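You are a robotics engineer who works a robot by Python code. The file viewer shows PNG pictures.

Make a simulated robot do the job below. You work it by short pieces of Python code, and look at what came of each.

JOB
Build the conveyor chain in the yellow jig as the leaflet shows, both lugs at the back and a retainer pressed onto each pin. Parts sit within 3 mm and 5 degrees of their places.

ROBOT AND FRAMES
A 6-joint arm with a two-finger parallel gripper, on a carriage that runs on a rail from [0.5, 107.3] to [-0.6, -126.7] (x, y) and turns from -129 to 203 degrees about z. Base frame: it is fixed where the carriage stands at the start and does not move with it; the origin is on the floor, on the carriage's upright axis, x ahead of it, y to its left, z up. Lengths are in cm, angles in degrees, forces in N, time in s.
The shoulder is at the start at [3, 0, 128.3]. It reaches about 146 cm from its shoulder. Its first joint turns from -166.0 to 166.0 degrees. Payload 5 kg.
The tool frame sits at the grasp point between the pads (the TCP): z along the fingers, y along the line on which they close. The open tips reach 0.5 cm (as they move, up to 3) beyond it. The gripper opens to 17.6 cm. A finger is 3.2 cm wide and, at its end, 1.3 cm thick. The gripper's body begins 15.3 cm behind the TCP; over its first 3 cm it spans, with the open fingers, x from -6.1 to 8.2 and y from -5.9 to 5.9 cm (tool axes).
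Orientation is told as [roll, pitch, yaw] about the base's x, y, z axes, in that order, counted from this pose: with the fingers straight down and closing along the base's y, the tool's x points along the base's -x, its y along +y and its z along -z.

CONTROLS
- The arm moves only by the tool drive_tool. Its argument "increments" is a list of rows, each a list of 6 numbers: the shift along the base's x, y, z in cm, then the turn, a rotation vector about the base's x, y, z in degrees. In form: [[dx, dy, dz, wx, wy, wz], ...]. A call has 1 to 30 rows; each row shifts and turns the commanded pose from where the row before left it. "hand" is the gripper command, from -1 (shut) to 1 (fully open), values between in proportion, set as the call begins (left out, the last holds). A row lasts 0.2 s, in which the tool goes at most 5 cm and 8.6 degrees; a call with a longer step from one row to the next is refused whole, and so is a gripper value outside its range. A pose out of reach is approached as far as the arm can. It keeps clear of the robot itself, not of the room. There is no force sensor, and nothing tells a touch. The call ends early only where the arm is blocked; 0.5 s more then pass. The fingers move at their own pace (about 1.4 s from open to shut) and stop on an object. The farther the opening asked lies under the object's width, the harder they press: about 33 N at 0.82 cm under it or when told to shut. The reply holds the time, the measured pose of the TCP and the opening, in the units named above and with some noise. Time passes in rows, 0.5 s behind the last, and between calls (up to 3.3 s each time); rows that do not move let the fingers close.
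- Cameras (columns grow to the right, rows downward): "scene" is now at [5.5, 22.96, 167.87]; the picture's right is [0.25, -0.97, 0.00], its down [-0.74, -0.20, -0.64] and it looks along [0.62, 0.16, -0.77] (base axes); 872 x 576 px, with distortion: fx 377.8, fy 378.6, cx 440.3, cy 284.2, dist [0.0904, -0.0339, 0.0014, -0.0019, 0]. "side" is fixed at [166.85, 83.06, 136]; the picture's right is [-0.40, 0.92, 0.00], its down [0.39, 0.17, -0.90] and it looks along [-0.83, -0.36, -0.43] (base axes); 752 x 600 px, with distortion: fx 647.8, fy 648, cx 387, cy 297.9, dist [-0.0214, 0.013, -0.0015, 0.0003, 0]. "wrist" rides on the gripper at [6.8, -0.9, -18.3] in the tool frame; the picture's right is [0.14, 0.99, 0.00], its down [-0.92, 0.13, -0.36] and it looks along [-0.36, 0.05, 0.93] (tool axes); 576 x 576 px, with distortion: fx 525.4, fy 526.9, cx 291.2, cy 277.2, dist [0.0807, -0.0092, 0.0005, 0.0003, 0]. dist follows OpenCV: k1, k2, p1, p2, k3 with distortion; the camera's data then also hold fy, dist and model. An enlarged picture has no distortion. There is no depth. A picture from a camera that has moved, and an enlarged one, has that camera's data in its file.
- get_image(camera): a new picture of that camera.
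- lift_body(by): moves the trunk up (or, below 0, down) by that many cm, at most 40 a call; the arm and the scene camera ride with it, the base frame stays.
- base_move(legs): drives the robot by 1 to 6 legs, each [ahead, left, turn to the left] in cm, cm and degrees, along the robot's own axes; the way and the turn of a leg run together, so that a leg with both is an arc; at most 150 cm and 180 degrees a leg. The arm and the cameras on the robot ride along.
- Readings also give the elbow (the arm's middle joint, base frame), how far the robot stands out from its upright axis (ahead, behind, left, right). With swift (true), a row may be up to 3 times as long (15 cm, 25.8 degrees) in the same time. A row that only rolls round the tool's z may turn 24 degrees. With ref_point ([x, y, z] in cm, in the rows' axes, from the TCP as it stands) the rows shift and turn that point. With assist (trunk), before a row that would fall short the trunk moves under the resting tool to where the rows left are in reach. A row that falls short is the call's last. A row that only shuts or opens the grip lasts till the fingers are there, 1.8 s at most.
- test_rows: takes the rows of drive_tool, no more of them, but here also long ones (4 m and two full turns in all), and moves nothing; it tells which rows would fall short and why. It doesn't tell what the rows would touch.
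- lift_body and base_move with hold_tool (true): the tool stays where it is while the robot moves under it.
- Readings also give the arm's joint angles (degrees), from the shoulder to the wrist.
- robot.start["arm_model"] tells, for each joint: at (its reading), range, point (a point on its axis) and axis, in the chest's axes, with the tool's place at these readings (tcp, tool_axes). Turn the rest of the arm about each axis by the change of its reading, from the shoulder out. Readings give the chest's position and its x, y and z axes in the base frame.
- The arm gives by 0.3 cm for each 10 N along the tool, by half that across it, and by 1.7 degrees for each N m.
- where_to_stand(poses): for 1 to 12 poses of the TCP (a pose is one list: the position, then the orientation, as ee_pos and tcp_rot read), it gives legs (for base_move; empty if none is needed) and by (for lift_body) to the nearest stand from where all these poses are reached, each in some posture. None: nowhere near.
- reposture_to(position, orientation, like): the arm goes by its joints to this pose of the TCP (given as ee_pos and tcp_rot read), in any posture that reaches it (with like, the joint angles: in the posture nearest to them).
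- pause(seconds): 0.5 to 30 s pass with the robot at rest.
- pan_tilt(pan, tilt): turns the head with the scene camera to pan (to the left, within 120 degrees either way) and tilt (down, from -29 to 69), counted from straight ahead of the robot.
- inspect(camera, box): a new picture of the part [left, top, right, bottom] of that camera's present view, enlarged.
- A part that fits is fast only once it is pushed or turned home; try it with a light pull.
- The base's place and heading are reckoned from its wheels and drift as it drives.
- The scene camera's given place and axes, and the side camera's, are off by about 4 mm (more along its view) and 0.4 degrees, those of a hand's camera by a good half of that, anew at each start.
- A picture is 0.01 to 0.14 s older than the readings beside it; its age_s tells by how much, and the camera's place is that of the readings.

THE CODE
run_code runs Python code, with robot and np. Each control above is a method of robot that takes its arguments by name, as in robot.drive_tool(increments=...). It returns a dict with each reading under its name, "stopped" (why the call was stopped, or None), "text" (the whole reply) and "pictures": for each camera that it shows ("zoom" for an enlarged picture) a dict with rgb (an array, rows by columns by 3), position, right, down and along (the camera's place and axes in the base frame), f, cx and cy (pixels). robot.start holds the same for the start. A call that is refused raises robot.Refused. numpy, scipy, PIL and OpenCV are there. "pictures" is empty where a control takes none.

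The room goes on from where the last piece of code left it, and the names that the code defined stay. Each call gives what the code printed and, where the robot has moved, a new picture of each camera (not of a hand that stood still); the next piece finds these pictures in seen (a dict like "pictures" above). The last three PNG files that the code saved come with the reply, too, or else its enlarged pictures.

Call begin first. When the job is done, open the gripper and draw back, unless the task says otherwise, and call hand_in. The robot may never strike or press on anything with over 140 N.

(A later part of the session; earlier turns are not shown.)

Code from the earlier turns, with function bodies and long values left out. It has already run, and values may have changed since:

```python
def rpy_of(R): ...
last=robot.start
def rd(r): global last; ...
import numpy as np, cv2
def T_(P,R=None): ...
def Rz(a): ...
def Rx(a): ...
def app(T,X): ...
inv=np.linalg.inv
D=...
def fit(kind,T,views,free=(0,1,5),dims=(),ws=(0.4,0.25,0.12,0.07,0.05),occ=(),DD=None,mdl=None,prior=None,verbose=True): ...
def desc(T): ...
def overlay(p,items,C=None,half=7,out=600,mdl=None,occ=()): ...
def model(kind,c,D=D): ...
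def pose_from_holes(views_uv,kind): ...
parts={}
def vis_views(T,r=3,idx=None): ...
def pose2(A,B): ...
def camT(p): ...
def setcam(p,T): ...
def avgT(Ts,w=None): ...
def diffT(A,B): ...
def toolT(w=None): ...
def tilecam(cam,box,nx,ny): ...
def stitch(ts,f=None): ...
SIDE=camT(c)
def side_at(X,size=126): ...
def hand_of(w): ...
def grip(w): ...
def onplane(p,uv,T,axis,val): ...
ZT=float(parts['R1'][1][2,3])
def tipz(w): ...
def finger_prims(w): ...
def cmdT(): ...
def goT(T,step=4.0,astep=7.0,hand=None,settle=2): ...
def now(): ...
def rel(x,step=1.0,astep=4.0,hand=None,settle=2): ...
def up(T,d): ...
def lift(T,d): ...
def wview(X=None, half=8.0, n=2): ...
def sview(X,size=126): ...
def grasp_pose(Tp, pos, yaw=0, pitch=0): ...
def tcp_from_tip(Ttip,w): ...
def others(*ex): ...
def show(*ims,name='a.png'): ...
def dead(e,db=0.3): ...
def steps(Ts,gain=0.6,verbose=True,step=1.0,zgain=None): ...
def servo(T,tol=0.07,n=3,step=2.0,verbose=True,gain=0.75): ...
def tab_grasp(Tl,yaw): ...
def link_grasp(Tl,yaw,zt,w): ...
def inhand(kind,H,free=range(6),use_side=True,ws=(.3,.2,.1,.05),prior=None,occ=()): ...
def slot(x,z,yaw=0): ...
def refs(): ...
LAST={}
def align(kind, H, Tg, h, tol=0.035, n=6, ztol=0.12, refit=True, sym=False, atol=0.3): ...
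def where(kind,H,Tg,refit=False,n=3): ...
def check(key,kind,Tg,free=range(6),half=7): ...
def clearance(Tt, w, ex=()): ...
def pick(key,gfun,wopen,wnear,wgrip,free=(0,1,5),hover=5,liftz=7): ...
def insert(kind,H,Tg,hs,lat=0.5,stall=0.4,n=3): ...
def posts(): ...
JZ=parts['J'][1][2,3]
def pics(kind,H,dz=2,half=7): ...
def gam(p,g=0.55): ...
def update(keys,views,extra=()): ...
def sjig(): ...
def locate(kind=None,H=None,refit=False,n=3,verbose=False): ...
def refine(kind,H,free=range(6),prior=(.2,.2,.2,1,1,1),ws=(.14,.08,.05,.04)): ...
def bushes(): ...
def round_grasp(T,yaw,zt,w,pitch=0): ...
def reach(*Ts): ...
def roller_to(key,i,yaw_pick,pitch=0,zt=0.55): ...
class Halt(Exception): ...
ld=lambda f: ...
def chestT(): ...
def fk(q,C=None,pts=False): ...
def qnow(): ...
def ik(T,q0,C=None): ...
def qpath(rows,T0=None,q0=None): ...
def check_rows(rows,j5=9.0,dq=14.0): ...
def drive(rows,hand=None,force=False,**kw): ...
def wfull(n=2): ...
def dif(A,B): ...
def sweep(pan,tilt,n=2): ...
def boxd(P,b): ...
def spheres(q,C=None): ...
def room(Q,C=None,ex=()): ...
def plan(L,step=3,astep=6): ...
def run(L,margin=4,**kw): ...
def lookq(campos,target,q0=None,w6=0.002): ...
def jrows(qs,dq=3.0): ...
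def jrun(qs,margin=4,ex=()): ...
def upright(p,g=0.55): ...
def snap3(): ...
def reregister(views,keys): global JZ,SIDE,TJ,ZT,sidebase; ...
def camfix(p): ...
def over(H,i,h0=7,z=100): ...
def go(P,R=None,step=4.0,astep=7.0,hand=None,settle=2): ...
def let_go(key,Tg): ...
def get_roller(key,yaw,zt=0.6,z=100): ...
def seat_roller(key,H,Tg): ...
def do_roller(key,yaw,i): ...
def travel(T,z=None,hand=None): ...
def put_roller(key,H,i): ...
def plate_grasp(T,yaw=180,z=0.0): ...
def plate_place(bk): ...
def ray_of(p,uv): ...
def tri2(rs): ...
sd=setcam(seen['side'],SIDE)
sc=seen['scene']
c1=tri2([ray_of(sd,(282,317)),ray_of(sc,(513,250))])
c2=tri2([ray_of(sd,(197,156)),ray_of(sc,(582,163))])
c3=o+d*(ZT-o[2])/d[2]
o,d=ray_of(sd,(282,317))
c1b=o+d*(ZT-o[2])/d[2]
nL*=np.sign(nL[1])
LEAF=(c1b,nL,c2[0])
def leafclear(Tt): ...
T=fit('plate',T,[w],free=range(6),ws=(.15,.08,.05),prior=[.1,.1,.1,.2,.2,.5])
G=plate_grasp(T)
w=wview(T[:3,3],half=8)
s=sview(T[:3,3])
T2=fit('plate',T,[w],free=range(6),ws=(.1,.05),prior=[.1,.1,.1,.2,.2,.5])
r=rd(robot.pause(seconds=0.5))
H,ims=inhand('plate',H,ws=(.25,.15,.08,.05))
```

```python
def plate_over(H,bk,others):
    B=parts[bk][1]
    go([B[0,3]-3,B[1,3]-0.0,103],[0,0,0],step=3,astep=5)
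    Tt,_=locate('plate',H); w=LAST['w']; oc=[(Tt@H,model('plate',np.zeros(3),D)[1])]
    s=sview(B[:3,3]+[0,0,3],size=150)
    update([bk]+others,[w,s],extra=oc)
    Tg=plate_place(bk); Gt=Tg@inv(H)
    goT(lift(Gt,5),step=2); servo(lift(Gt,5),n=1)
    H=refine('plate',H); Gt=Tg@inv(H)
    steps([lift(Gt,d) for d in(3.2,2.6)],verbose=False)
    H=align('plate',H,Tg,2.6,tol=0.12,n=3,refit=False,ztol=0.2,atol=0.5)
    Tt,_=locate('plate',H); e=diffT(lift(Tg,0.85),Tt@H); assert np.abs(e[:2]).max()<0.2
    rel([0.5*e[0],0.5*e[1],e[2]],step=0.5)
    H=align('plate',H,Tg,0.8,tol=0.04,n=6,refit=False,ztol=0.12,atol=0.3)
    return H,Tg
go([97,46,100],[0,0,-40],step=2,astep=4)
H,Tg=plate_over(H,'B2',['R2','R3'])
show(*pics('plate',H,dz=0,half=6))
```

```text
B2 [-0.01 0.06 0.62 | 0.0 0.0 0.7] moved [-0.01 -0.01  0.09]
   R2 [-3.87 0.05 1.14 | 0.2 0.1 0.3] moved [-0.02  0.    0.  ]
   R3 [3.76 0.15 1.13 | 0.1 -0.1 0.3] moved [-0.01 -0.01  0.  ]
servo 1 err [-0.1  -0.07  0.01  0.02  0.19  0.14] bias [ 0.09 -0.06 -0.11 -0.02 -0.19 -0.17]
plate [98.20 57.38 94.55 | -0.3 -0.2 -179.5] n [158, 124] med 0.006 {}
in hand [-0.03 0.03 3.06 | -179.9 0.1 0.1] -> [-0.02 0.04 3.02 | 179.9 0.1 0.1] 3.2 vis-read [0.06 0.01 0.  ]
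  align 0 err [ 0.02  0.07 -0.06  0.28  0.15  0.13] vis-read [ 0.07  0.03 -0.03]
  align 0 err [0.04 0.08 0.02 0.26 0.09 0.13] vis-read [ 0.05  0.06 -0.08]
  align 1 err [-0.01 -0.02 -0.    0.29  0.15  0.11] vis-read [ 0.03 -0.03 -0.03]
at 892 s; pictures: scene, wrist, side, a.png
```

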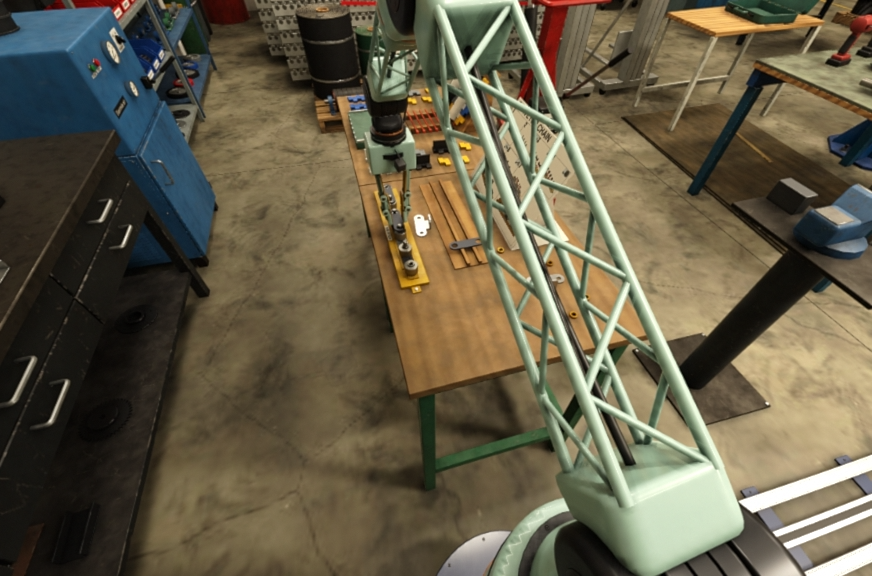

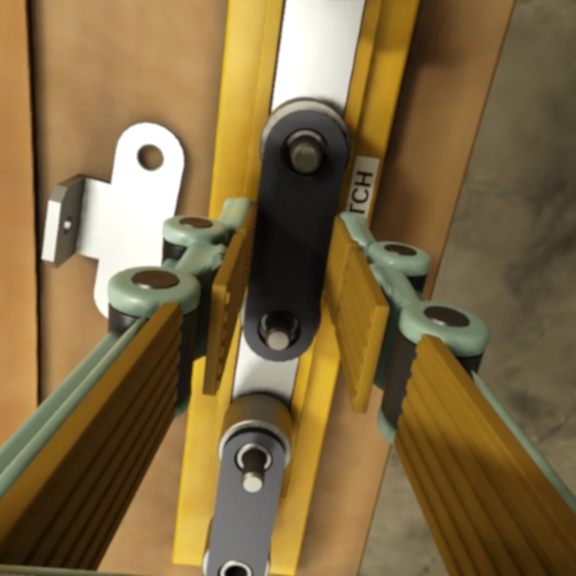

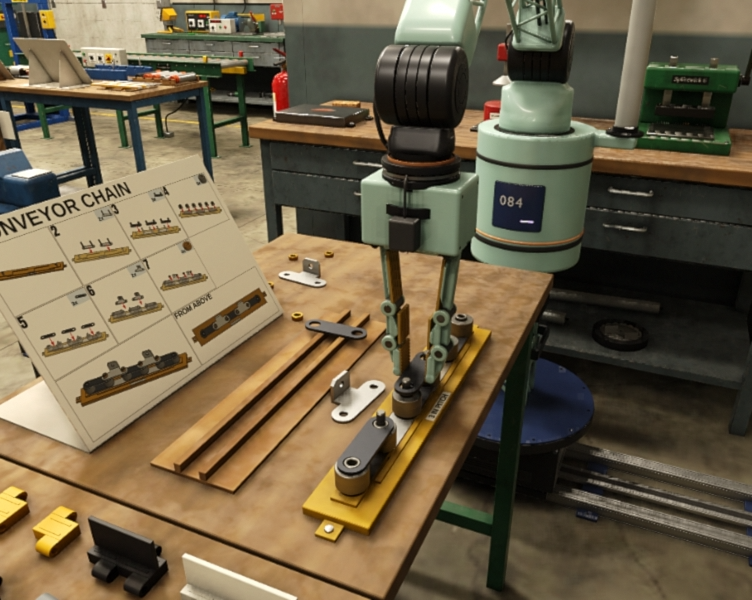

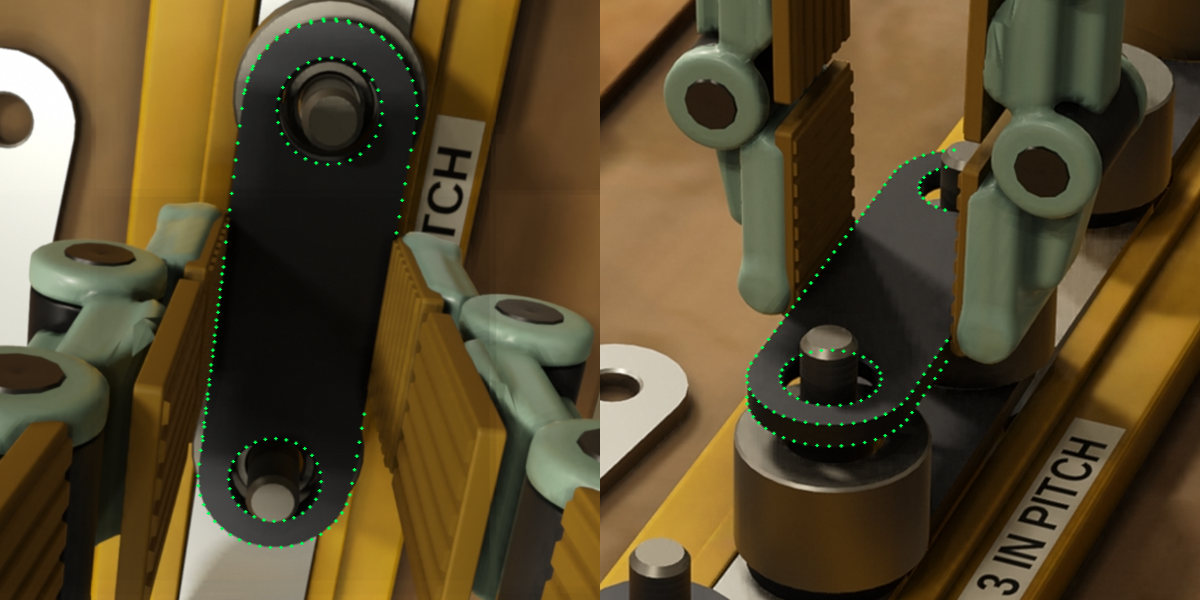

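```python
def plate_seat(key,H,Tg):
    ok,e=insert('plate',H,Tg,[0.4,0.15,0.02],stall=0.25); print(ok,e)
    H2=refine('plate',H); d=diffT(H2,H)
    if not ok or np.abs(d[3:]).max()>1 or abs(d[2])>0.12: show(*pics('plate',H,dz=0,half=6)); raise Halt('not seated')
    grip(3.7); grip(5.0); rel([0,0,6],step=1.5)
    return check(key,'plate',Tg)
ims=plate_seat('I2',H,Tg)
G=plate_grasp(parts['I1'][1]); print(rpy_of(G[:3,:3]),ik(G,qnow()),leafclear(G))
travel(up(G,5),z=100); servo(up(G,5),n=1)
w=wview(parts['I1'][1][:3,3],half=9); s=sview(parts['I1'][1][:3,3])
T=fit('plate',parts['I1'][1],[w],free=(0,1,2,5),ws=(.25,.12,.06,.05)); Ts=fit('plate',T,[w,s],free=range(6),ws=(.12,.06,.05))
show(ims[1],overlay(w,[('plate',T)],half=7),overlay(s,[('plate',T)],half=7))
```

```text
insert 0.4 part-place [-0.   -0.01  0.49  0.29  0.16  0.13] push 0.09
  insert 0.15 part-place [-0.01 -0.01  0.21  0.32  0.14  0.14] push 0.16
  insert 0.02 part-place [-0.02 -0.01  0.02  0.29  0.09  0.12] push 0.16
True [-0.02 -0.01  0.02  0.29  0.09  0.12]
plate [98.23 57.42 89.52 | -0.4 -0.1 -179.4] n [150, 115] med 0.007 {}
in hand [-0.02 0.04 3.02 | 179.9 0.1 0.1] -> [-0.01 0.04 3.02 | 179.8 0.0 0.0] 3.2 vis-read [ 0.   -0.01 -0.08]
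plate [98.24 57.42 89.51 | 0.0 0.0 -179.4] n [184, 177] med 0.007 {}
I2 in jig frame [-0.03 0.05 3.54 | 0.1 0.0 -179.1] vs place [-0.02 -0.01  0.02 -0.04 -0.01  0.16]
[ -0.35   0.05 -90.1 ] (array([ 7.94, 51.98, 94.16, -0.  , 34.2 , 81.48]), np.float64(8.963077533508113e-07)) [ 9.8 10.4 13.3]
servo 1 err [-0.06 -0.08  0.04 -0.07 -0.04  0.19] bias [ 0.15  0.01 -0.03  0.07  0.04 -0.26]
plate [86.05 38.76 86.67 | 0.3 -0.1 89.9] n [190] med 0.008 {}
plate [86.05 38.80 86.72 | 0.2 0.1 89.9] n [190, 193] med 0.009 {}
at 903 s; pictures: scene, wrist, side, a.png
```

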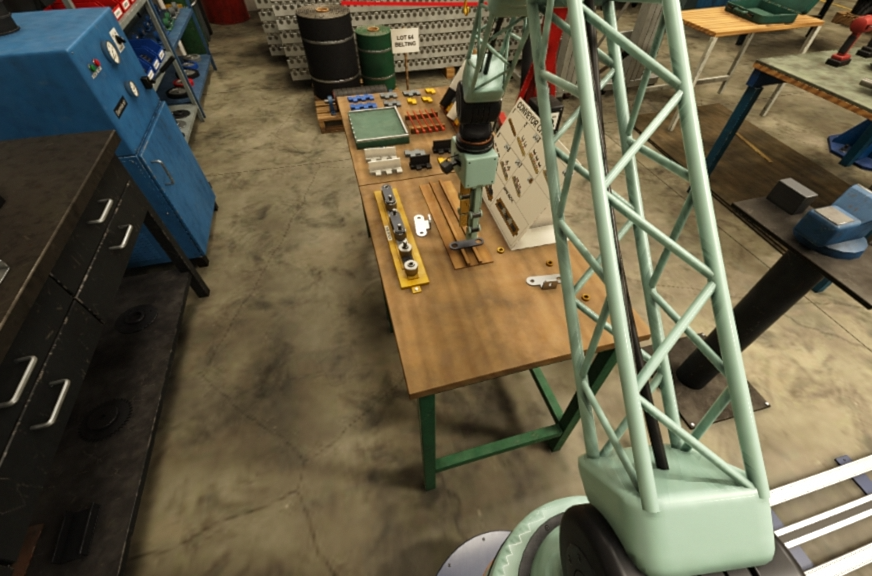

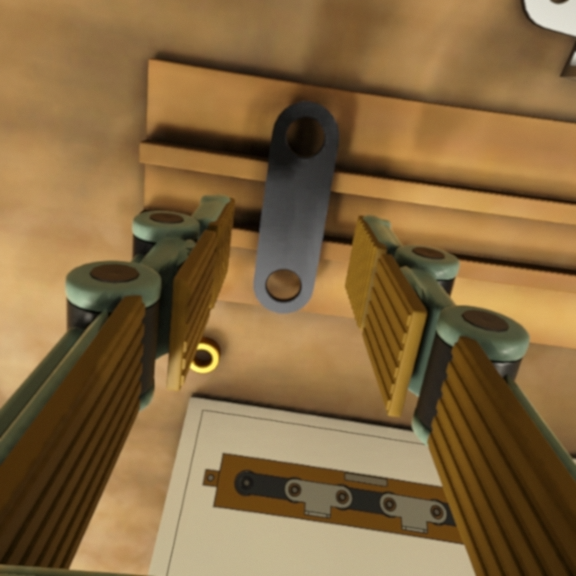

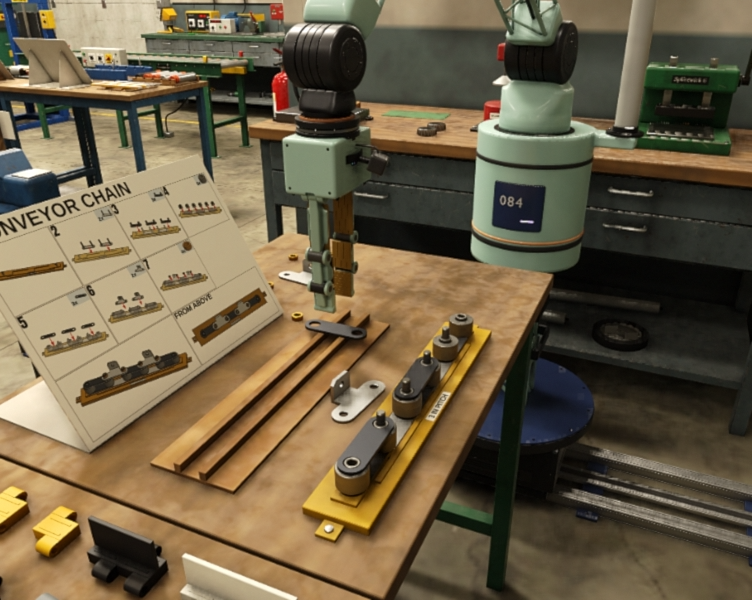

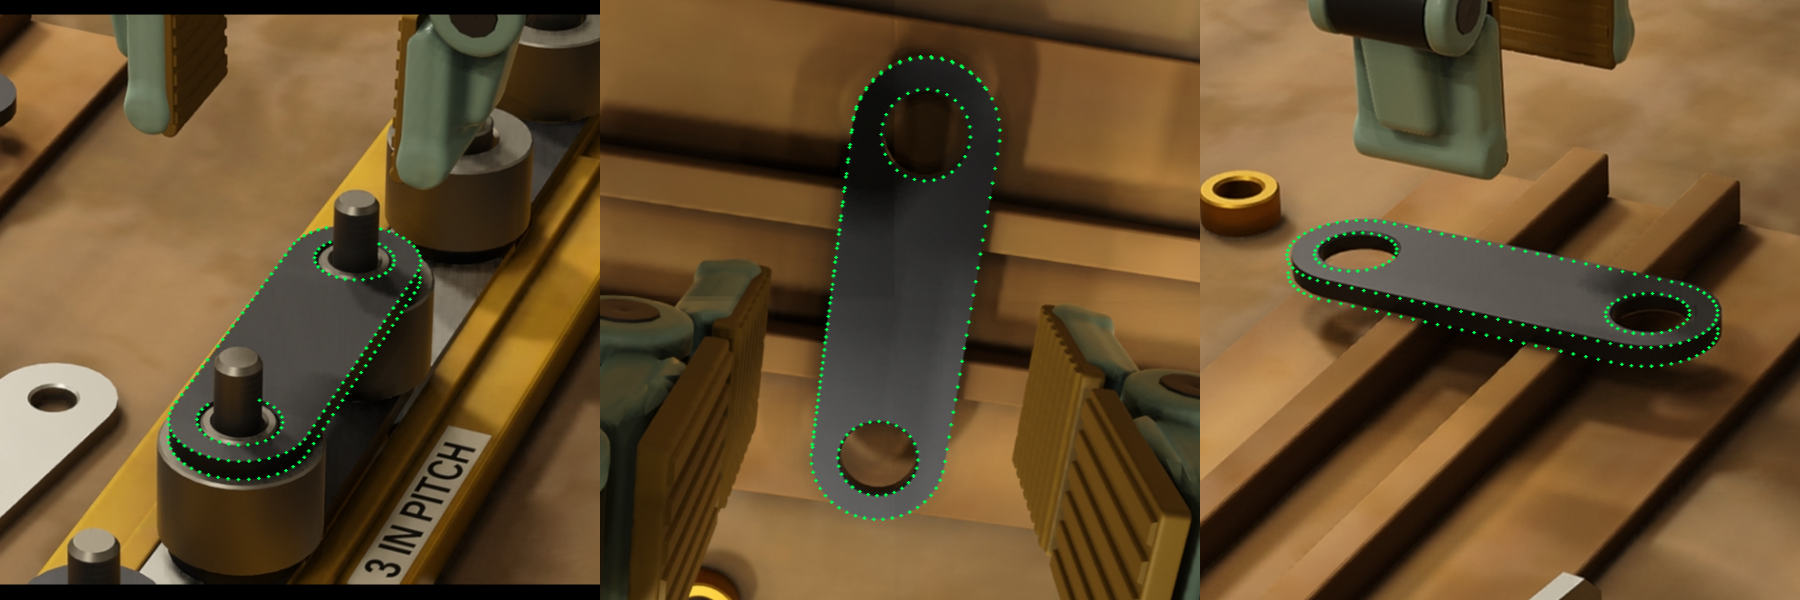

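```python
T=T_(T[:3,3],Rz(89.9)); G=plate_grasp(T)
steps([up(G,d) for d in (2.5,)],verbose=False)
w=wview(T[:3,3],half=8); T=fit('plate',T,[w],free=(0,1,5),ws=(.15,.08,.05)); G=plate_grasp(T)
steps([up(G,d) for d in (1.0,0.4,0.03)])
w=wview(T[:3,3],half=8); T2=fit('plate',T,[w],free=(0,1,2,5),ws=(.1,.05)); Hh=inv(now())@T2; print('in tool',desc(Hh))
assert abs(Hh[1,3])<0.3 and Hh[2,3]<3.15
grip(3.6); grip(2.2); r=rd(robot.pause(seconds=0.5)); print(r['grip_width']); assert abs(r['grip_width']-3.2)<0.15
H=inv(now())@T2
rel([0,0,1.5],step=0.5,settle=0); rel([0,0,7],step=1.5)
H,ims=inhand('plate',H,ws=(.25,.15,.08,.05))
assert abs(last['grip_width']-3.2)<0.15 and H[2,3]<3.2
H,Tg=plate_over(H,'B1',['R1','R6'])
show(*pics('plate',H,dz=0,half=6))
```

```text
plate [86.09 38.78 86.67 | 0.0 0.0 90.0] n [166] med 0.007 {}
  step 90.64 err [0.01 0.06 0.07 0.03 0.38 0.12] bias [ 0.08 -0.   -0.21  0.02 -0.24 -0.3 ]
  step 90.04 err [-0.1   0.05  0.01  0.39 -0.2   0.09] bias [ 0.18 -0.03 -0.2  -0.34  0.23 -0.26]
  step 89.67 err [-0.   -0.1   0.1   0.39 -0.    0.02] bias [ 0.14  0.09 -0.29 -0.46  0.03 -0.19]
plate [86.05 38.74 86.70 | 0.0 0.0 89.9] n [165] med 0.007 {}
in tool [0.05 -0.04 3.07 | 180.0 -0.4 0.1]
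3.19
plate [86.02 38.86 95.08 | -0.2 -0.0 89.9] n [154, 127] med 0.010 {}
in hand [0.07 0.04 2.99 | 180.0 -0.0 0.1] -> [0.09 0.04 3.02 | 179.8 -0.0 0.0] 3.19
   B1 [-15.25 0.05 0.63 | 0.0 -0.0 0.1] moved [ 0.05  0.03 -0.1 ]
   R1 [-11.58 0.05 1.08 | 0.1 -0.0 0.3] moved [ 0.01 -0.01  0.  ]
   R6 [-19.12 0.05 1.08 | 0.0 -0.1 0.3] moved [ 0.01 -0.01  0.  ]
servo 1 err [-0.02 -0.01  0.01  0.21  0.1   0.3 ] bias [ 0.16  0.08 -0.1  -0.26 -0.1  -0.44]
plate [82.98 57.55 94.56 | -0.1 -0.1 180.0] n [168, 132] med 0.007 {}
in hand [0.09 0.04 3.02 | 179.8 -0.0 0.0] -> [0.10 0.05 2.97 | 179.9 -0.0 0.0] 3.19 vis-read [0.   0.03 0.01]
  align 0 err [-0.    0.04 -0.05 -0.24  0.21 -0.29] vis-read [ 0.15  0.06 -0.06]
  align 0 err [ 0.    0.04  0.07 -0.34  0.2  -0.35] vis-read [ 0.04  0.08 -0.01]
  align 1 err [-0.    0.03  0.03 -0.3   0.21  0.18] vis-read [0.13 0.07 0.  ]
at 922 s; pictures: scene, wrist, side, a.png
```

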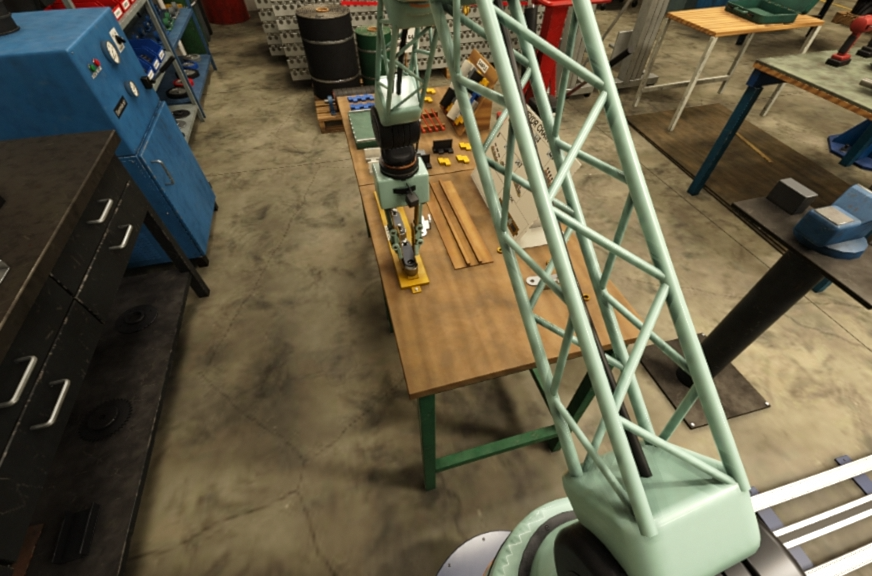

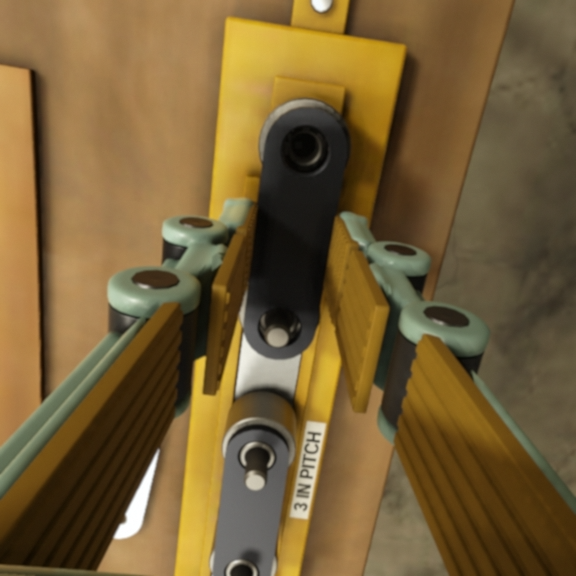

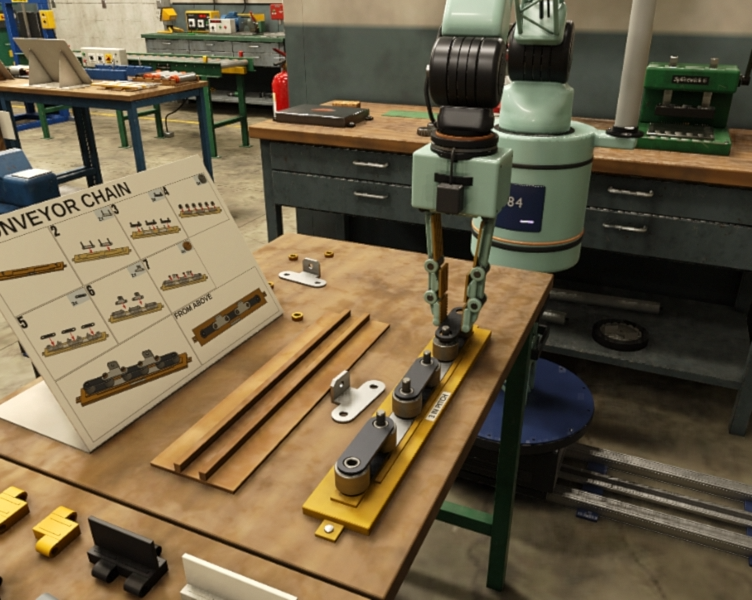

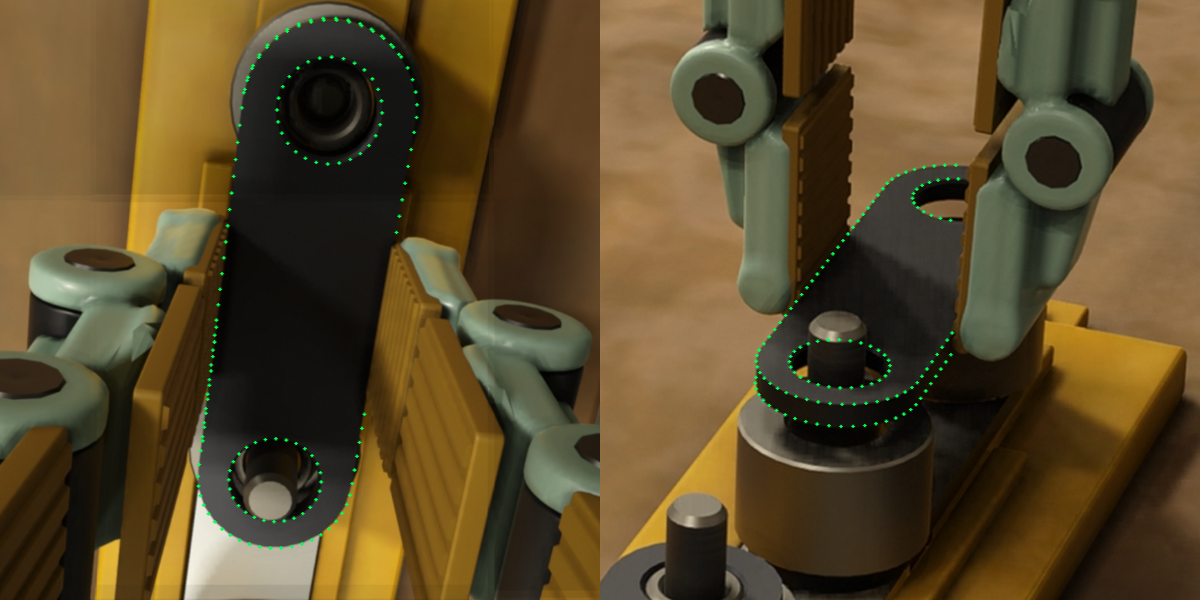

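```python
ims=plate_seat('I1',H,Tg)
go([85,57,104],[0,0,0])
z=robot.inspect(camera='side',box=[0,150,290,460])['pictures']['zoom']['rgb']
z2=robot.inspect(camera='side',box=[60,270,280,420])['pictures']['zoom']['rgb']
show(*ims); show(z,z2,name='b.png')
```

```text
insert 0.4 part-place [ 0.02  0.04  0.4  -0.31  0.25  0.14] push 0.00
  insert 0.15 part-place [ 0.02  0.03  0.15 -0.31  0.22  0.15] push -0.00
  insert 0.02 part-place [ 0.03  0.03  0.08 -0.29  0.23  0.16] push 0.06
True [ 0.03  0.03  0.08 -0.29  0.23  0.16]
plate [83.01 57.53 89.56 | 0.1 -0.2 180.0] n [146, 125] med 0.007 {}
in hand [0.10 0.05 2.97 | 179.9 -0.0 0.0] -> [0.09 0.04 3.05 | 179.7 -0.0 -0.0] 3.19 vis-read [0.02 0.03 0.07]
plate [83.01 57.53 89.51 | 0.2 0.0 179.9] n [180, 190] med 0.009 {}
I1 in jig frame [-15.26 0.07 3.52 | 0.2 0.1 -179.8] vs place [-0.01  0.02  0.01 -0.23 -0.02  0.12]
at 928 s; pictures: scene, wrist, side, a.png, b.png
```

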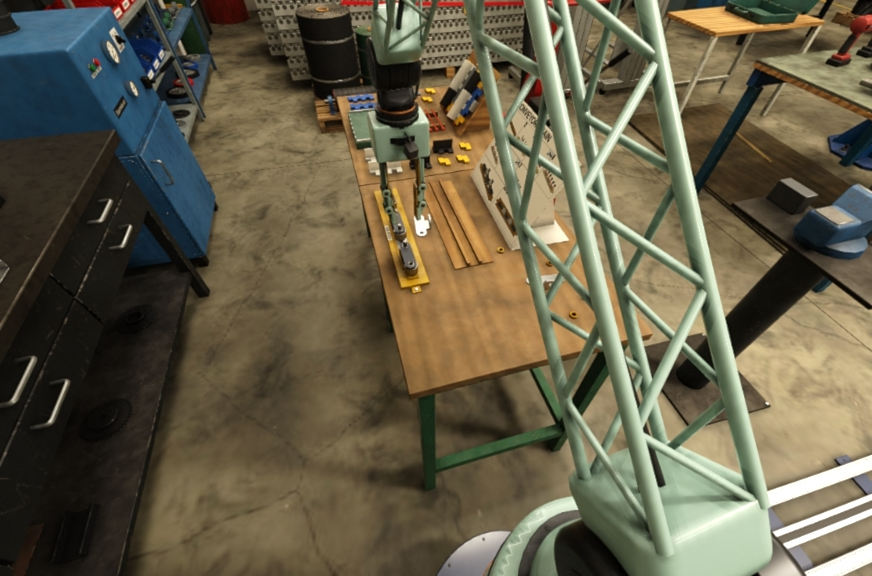

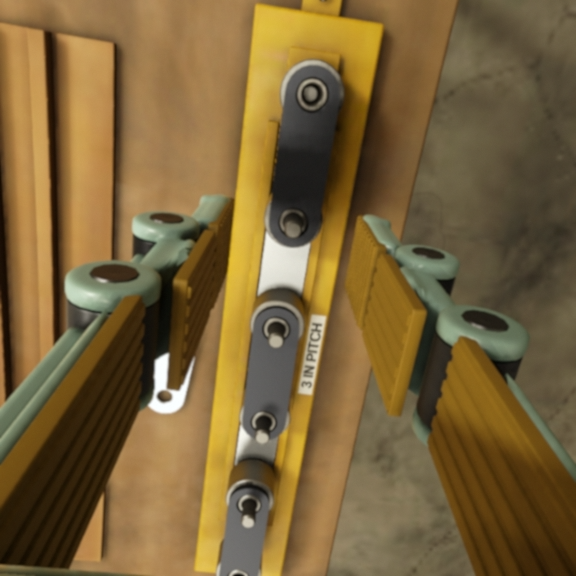

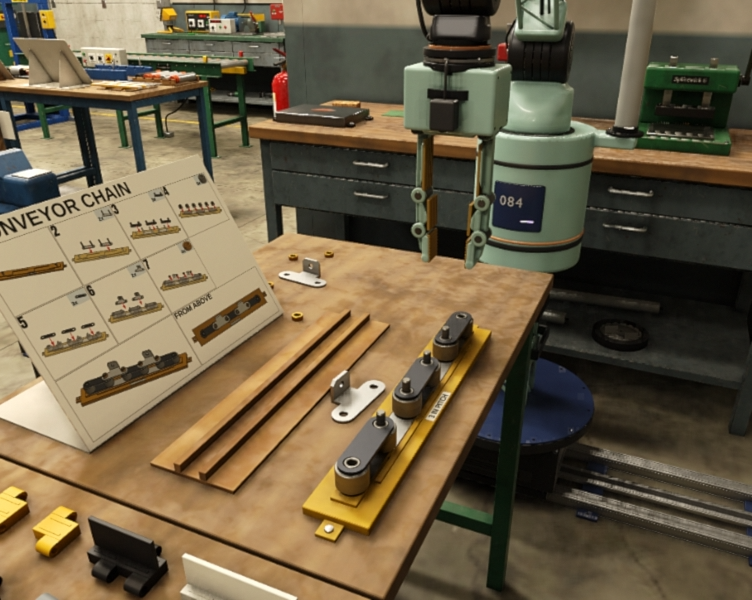

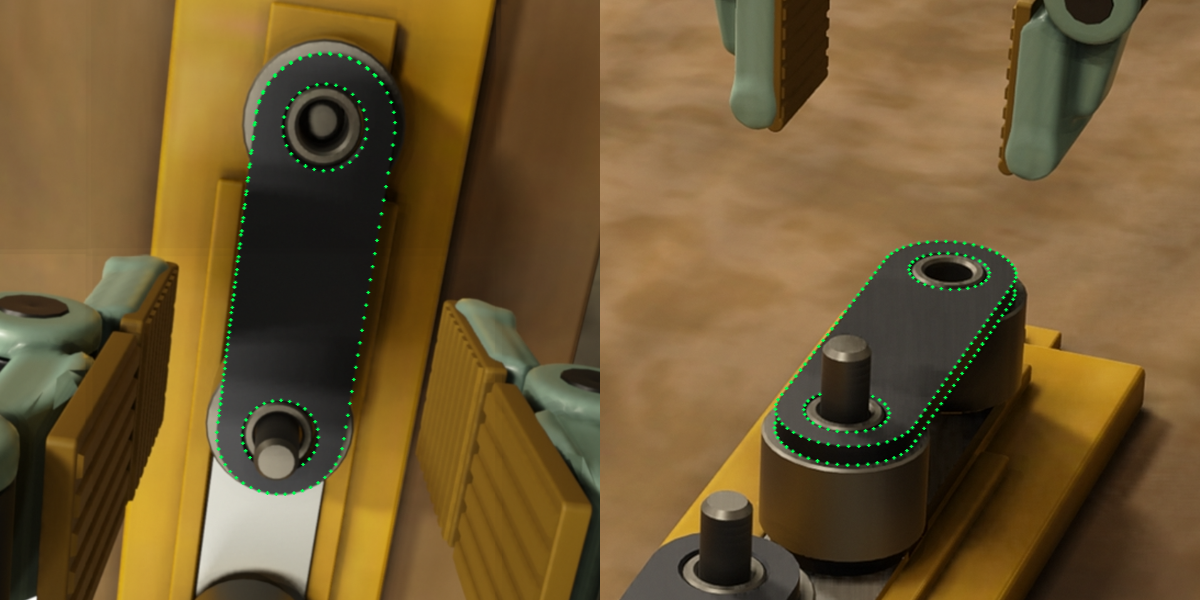

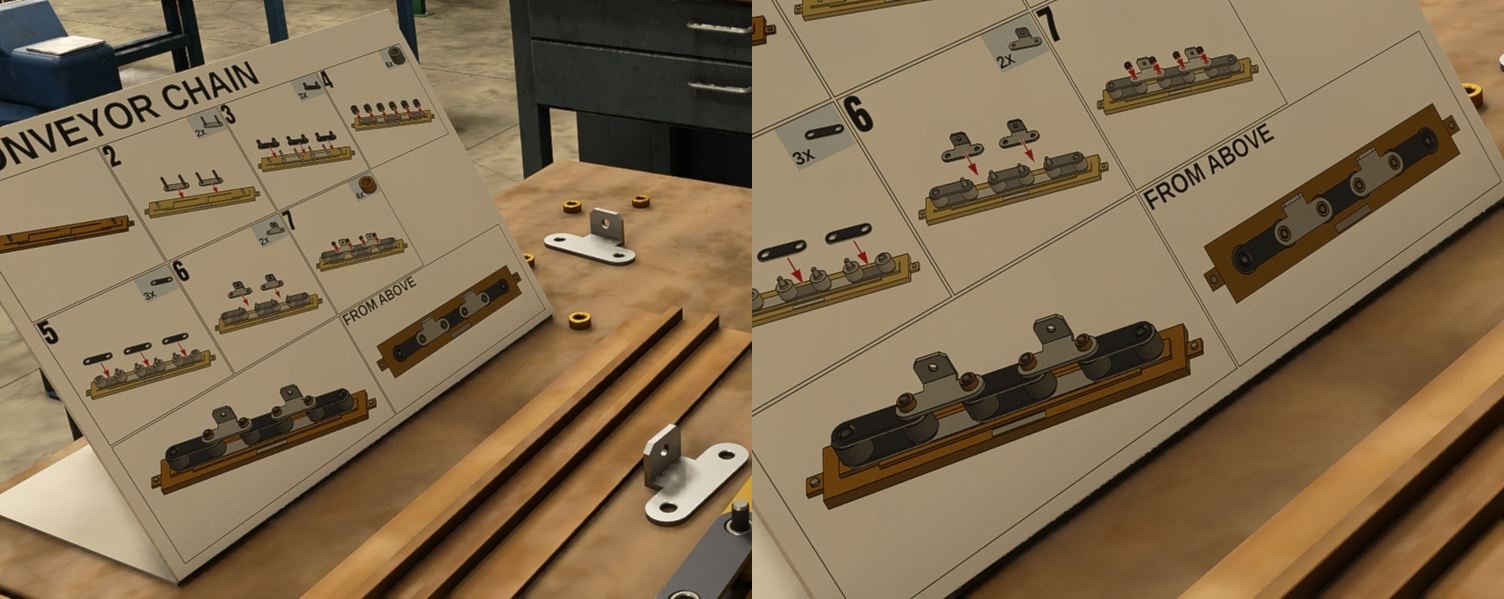

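```python
def lug_grasp(T): return tab_grasp(T,180)@T_([0,0,-0.1])
G=lug_grasp(parts['L1'][1]); print(rpy_of(G[:3,:3]),clearance(G,2.6,['L1']),leafclear(G))
travel(up(G,6),z=101,hand=hand_of(2.6)); servo(up(G,6),n=1)
w=wview(parts['L1'][1][:3,3]+[0,-1,1],half=9); s=sview(parts['L1'][1][:3,3]+[0,-1,1])
T=fit('lug',parts['L1'][1],[w],free=(0,1,5),ws=(.25,.12,.06,.05)); Ts=fit('lug',T,[w,s],free=range(6),ws=(.12,.06,.05))
show(overlay(w,[('lug',T)],half=7),overlay(s,[('lug',T)],half=7))
```

```text
[ 0.    0.   -7.29] [(2.96, 'J'), (4.29, 'I2'), (4.53, 'B2')] [13.7 13.9 17.6]
servo 1 err [ 0.04 -0.05  0.08  0.03  0.25  0.34] bias [ 0.16 -0.01 -0.18 -0.03 -0.35 -0.45]
lug [100.30 49.84 84.91 | 0.0 0.0 172.7] n [187] med 0.007 {}
lug [100.29 49.84 84.94 | 0.1 -0.0 172.8] n [187, 244] med 0.007 {}
at 932 s; pictures: scene, wrist, side, a.png
```

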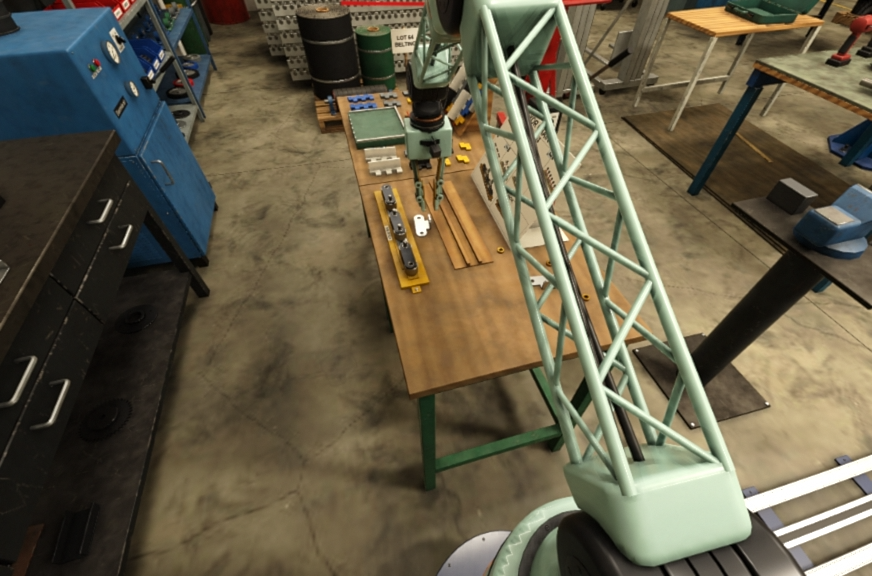

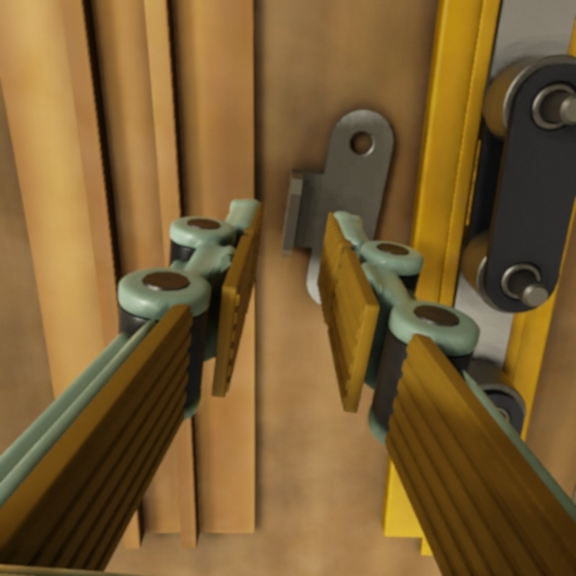

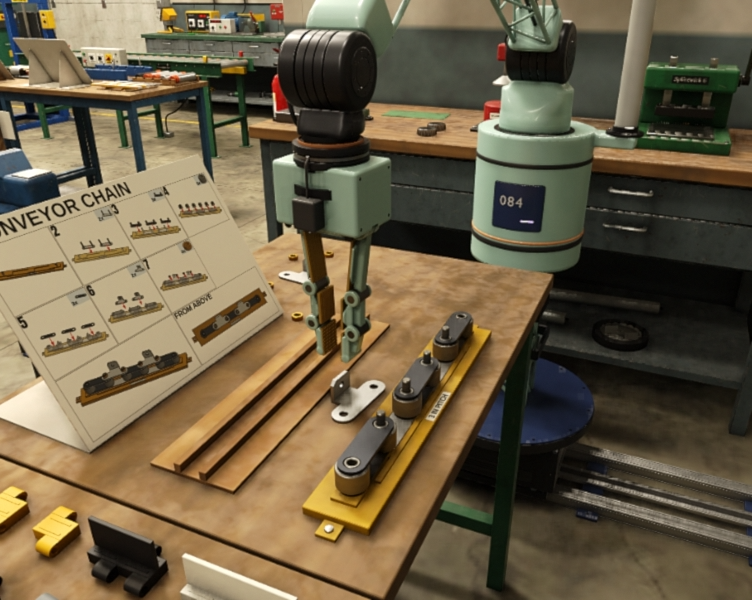

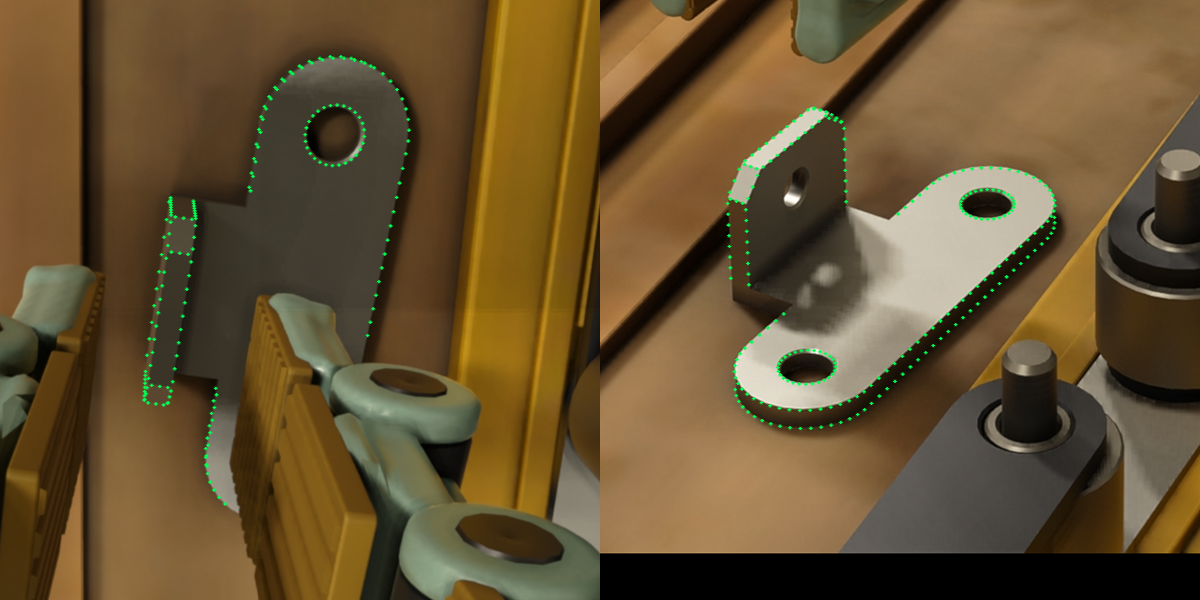

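```python
parts['L1'][1]=T
TRAVZ=93
try: H=pick('L1',lug_grasp,2.6,1.2,0,hover=5,liftz=9)
finally: TRAVZ=101
H,ims=inhand('lug',H,ws=(.25,.15,.08,.05)); show(*ims)
```

```text
tool [ 0.    0.   -7.25] clear [(2.96, 'J'), (4.29, 'I2'), (4.52, 'B2')]
servo 1 err [-0.09  0.1  -0.01  0.07  0.24  0.36] bias [ 0.25 -0.11 -0.11 -0.07 -0.32 -0.48]
lug [100.22 49.88 84.91 | 0.0 0.0 172.8] n [186] med 0.007 {}
servo 2 err [ 0.02 -0.02  0.   -0.11 -0.02  0.33] bias [ 0.19  0.05 -0.06  0.12 -0.1  -0.44]
width 0.49 [ 0.02 -0.03 -0.   -0.07 -0.1   0.33]
lug [100.30 49.92 93.85 | 0.2 -0.1 173.2] n [115, 208] med 0.006 {}
in hand [0.01 3.10 3.73 | 179.9 0.1 0.3] -> [-0.04 3.12 3.85 | -179.8 0.1 -0.0] 0.49
at 944 s; pictures: scene, wrist, side, a.png
```

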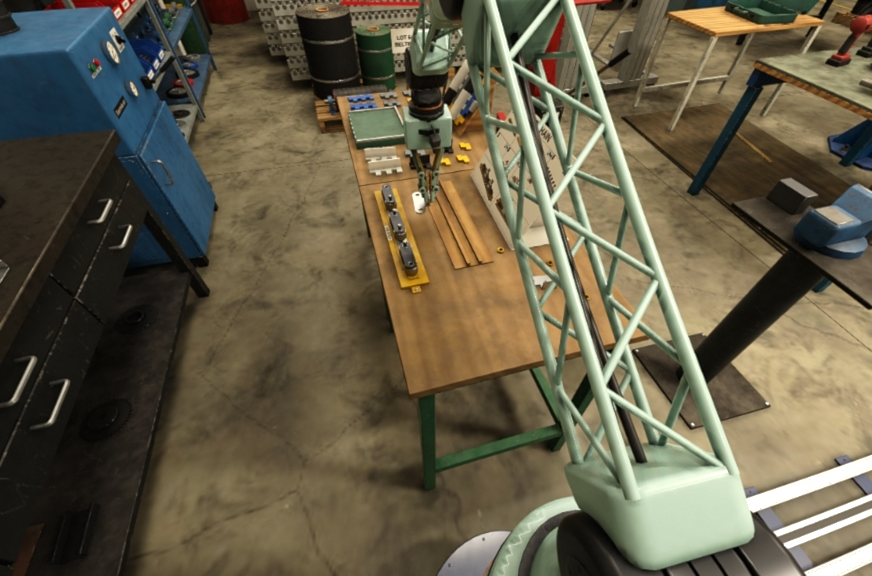

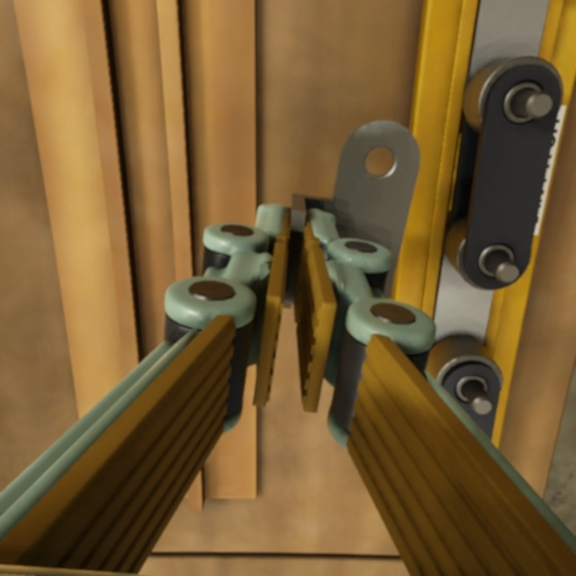

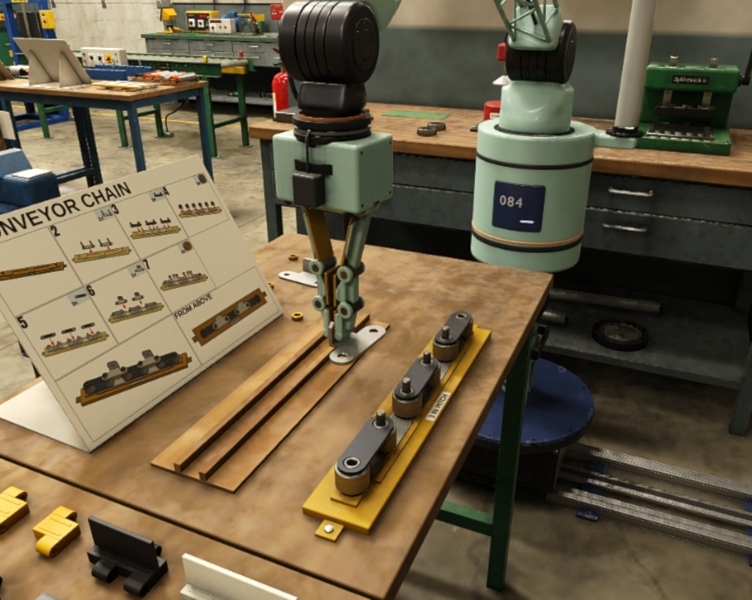

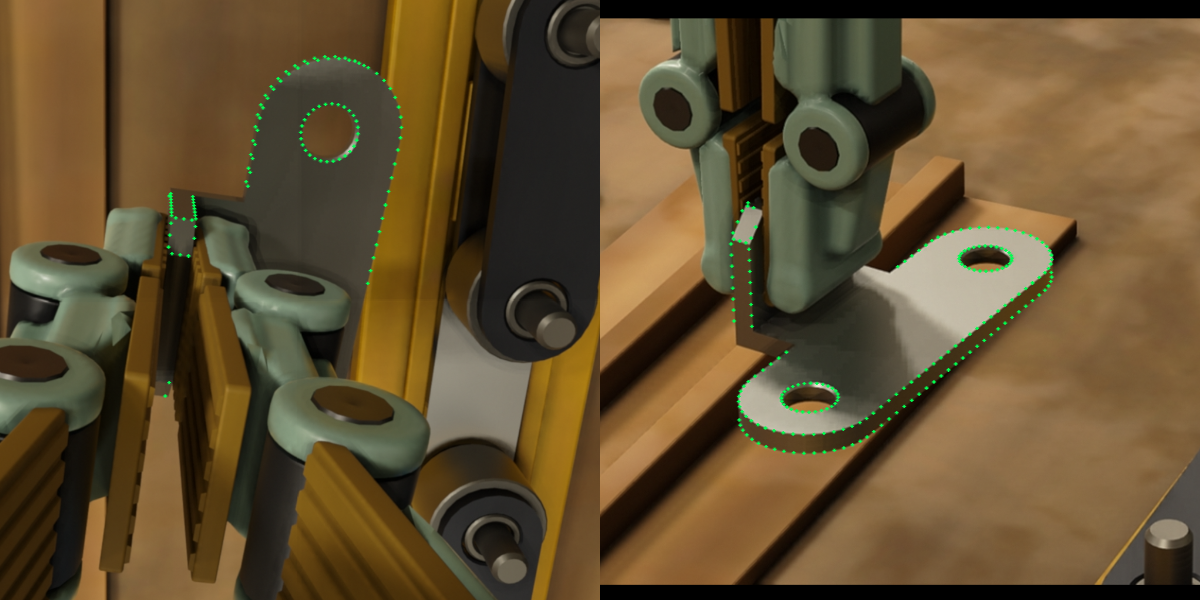

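```python
def lug_place(pk):
    B=parts[pk][1]; a=np.degrees(np.arctan2(B[1,0],B[0,0])); a=(a+90)%180-90
    return T_([B[0,3],B[1,3],JZ+4.05],Rz(a+180))
def lug_over(H,pk):
    Tg=lug_place(pk); Gt=Tg@inv(H)
    travel(T_([0,-4.5,0])@lift(Gt,5),z=99)
    Tt,_=locate('lug',H); w=LAST['w']; oc=[(Tt@H,model('lug',np.zeros(3),D)[1])]
    s=sview(parts[pk][1][:3,3]+[0,0,4],size=150)
    update([pk],[w,s],extra=oc)
    Tg=lug_place(pk); Gt=Tg@inv(H); print('place',desc(Tg),'tab at',app(Tg,[0,3,0]))
    goT(lift(Gt,4.5),step=2); servo(lift(Gt,4.5),n=1)
    H=refine('lug',H); Gt=Tg@inv(H)
    steps([lift(Gt,d) for d in(2.8,2.1)],verbose=False)
    H=align('lug',H,Tg,2.0,tol=0.04,n=6,refit=False,ztol=0.12,atol=0.3)
    return H,Tg
H,Tg=lug_over(H,'P1')
show(*pics('lug',H,dz=0,half=6))
```

```text
P1 [7.64 -0.05 0.12 | -0.0 0.1 0.4] moved [-0.    0.01 -0.01]
place [105.91 57.28 90.03 | 0.0 0.0 -180.0] tab at [105.91  54.28  90.03]
servo 1 err [-0.11 -0.01  0.14 -0.12  0.15  0.29] bias [ 0.21  0.13 -0.04  0.12 -0.2  -0.39]
lug [105.78 57.32 94.73 | 0.5 -0.3 -179.6] n [111, 210] med 0.010 {}
in hand [-0.04 3.12 3.85 | -179.8 0.1 -0.0] -> [-0.00 3.10 3.78 | -179.4 0.2 -0.1] 0.49 vis-read [0.03 0.07 0.01]
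  align 0 err [0.05 0.07 0.06 0.06 0.18 0.16] vis-read [-0.05 -0.05  0.04]
  align 1 err [-0.01 -0.    0.04 -0.09  0.16 -0.35] vis-read [-0.01  0.04 -0.06]
  align 2 err [-0.02  0.04  0.07 -0.25  0.21  0.26] vis-read [-0.02  0.1   0.05]
  align 3 err [-0.01  0.02  0.09 -0.25  0.21  0.28] vis-read [-0.02  0.09  0.06]
at 952 s; pictures: scene, wrist, side, a.png
```

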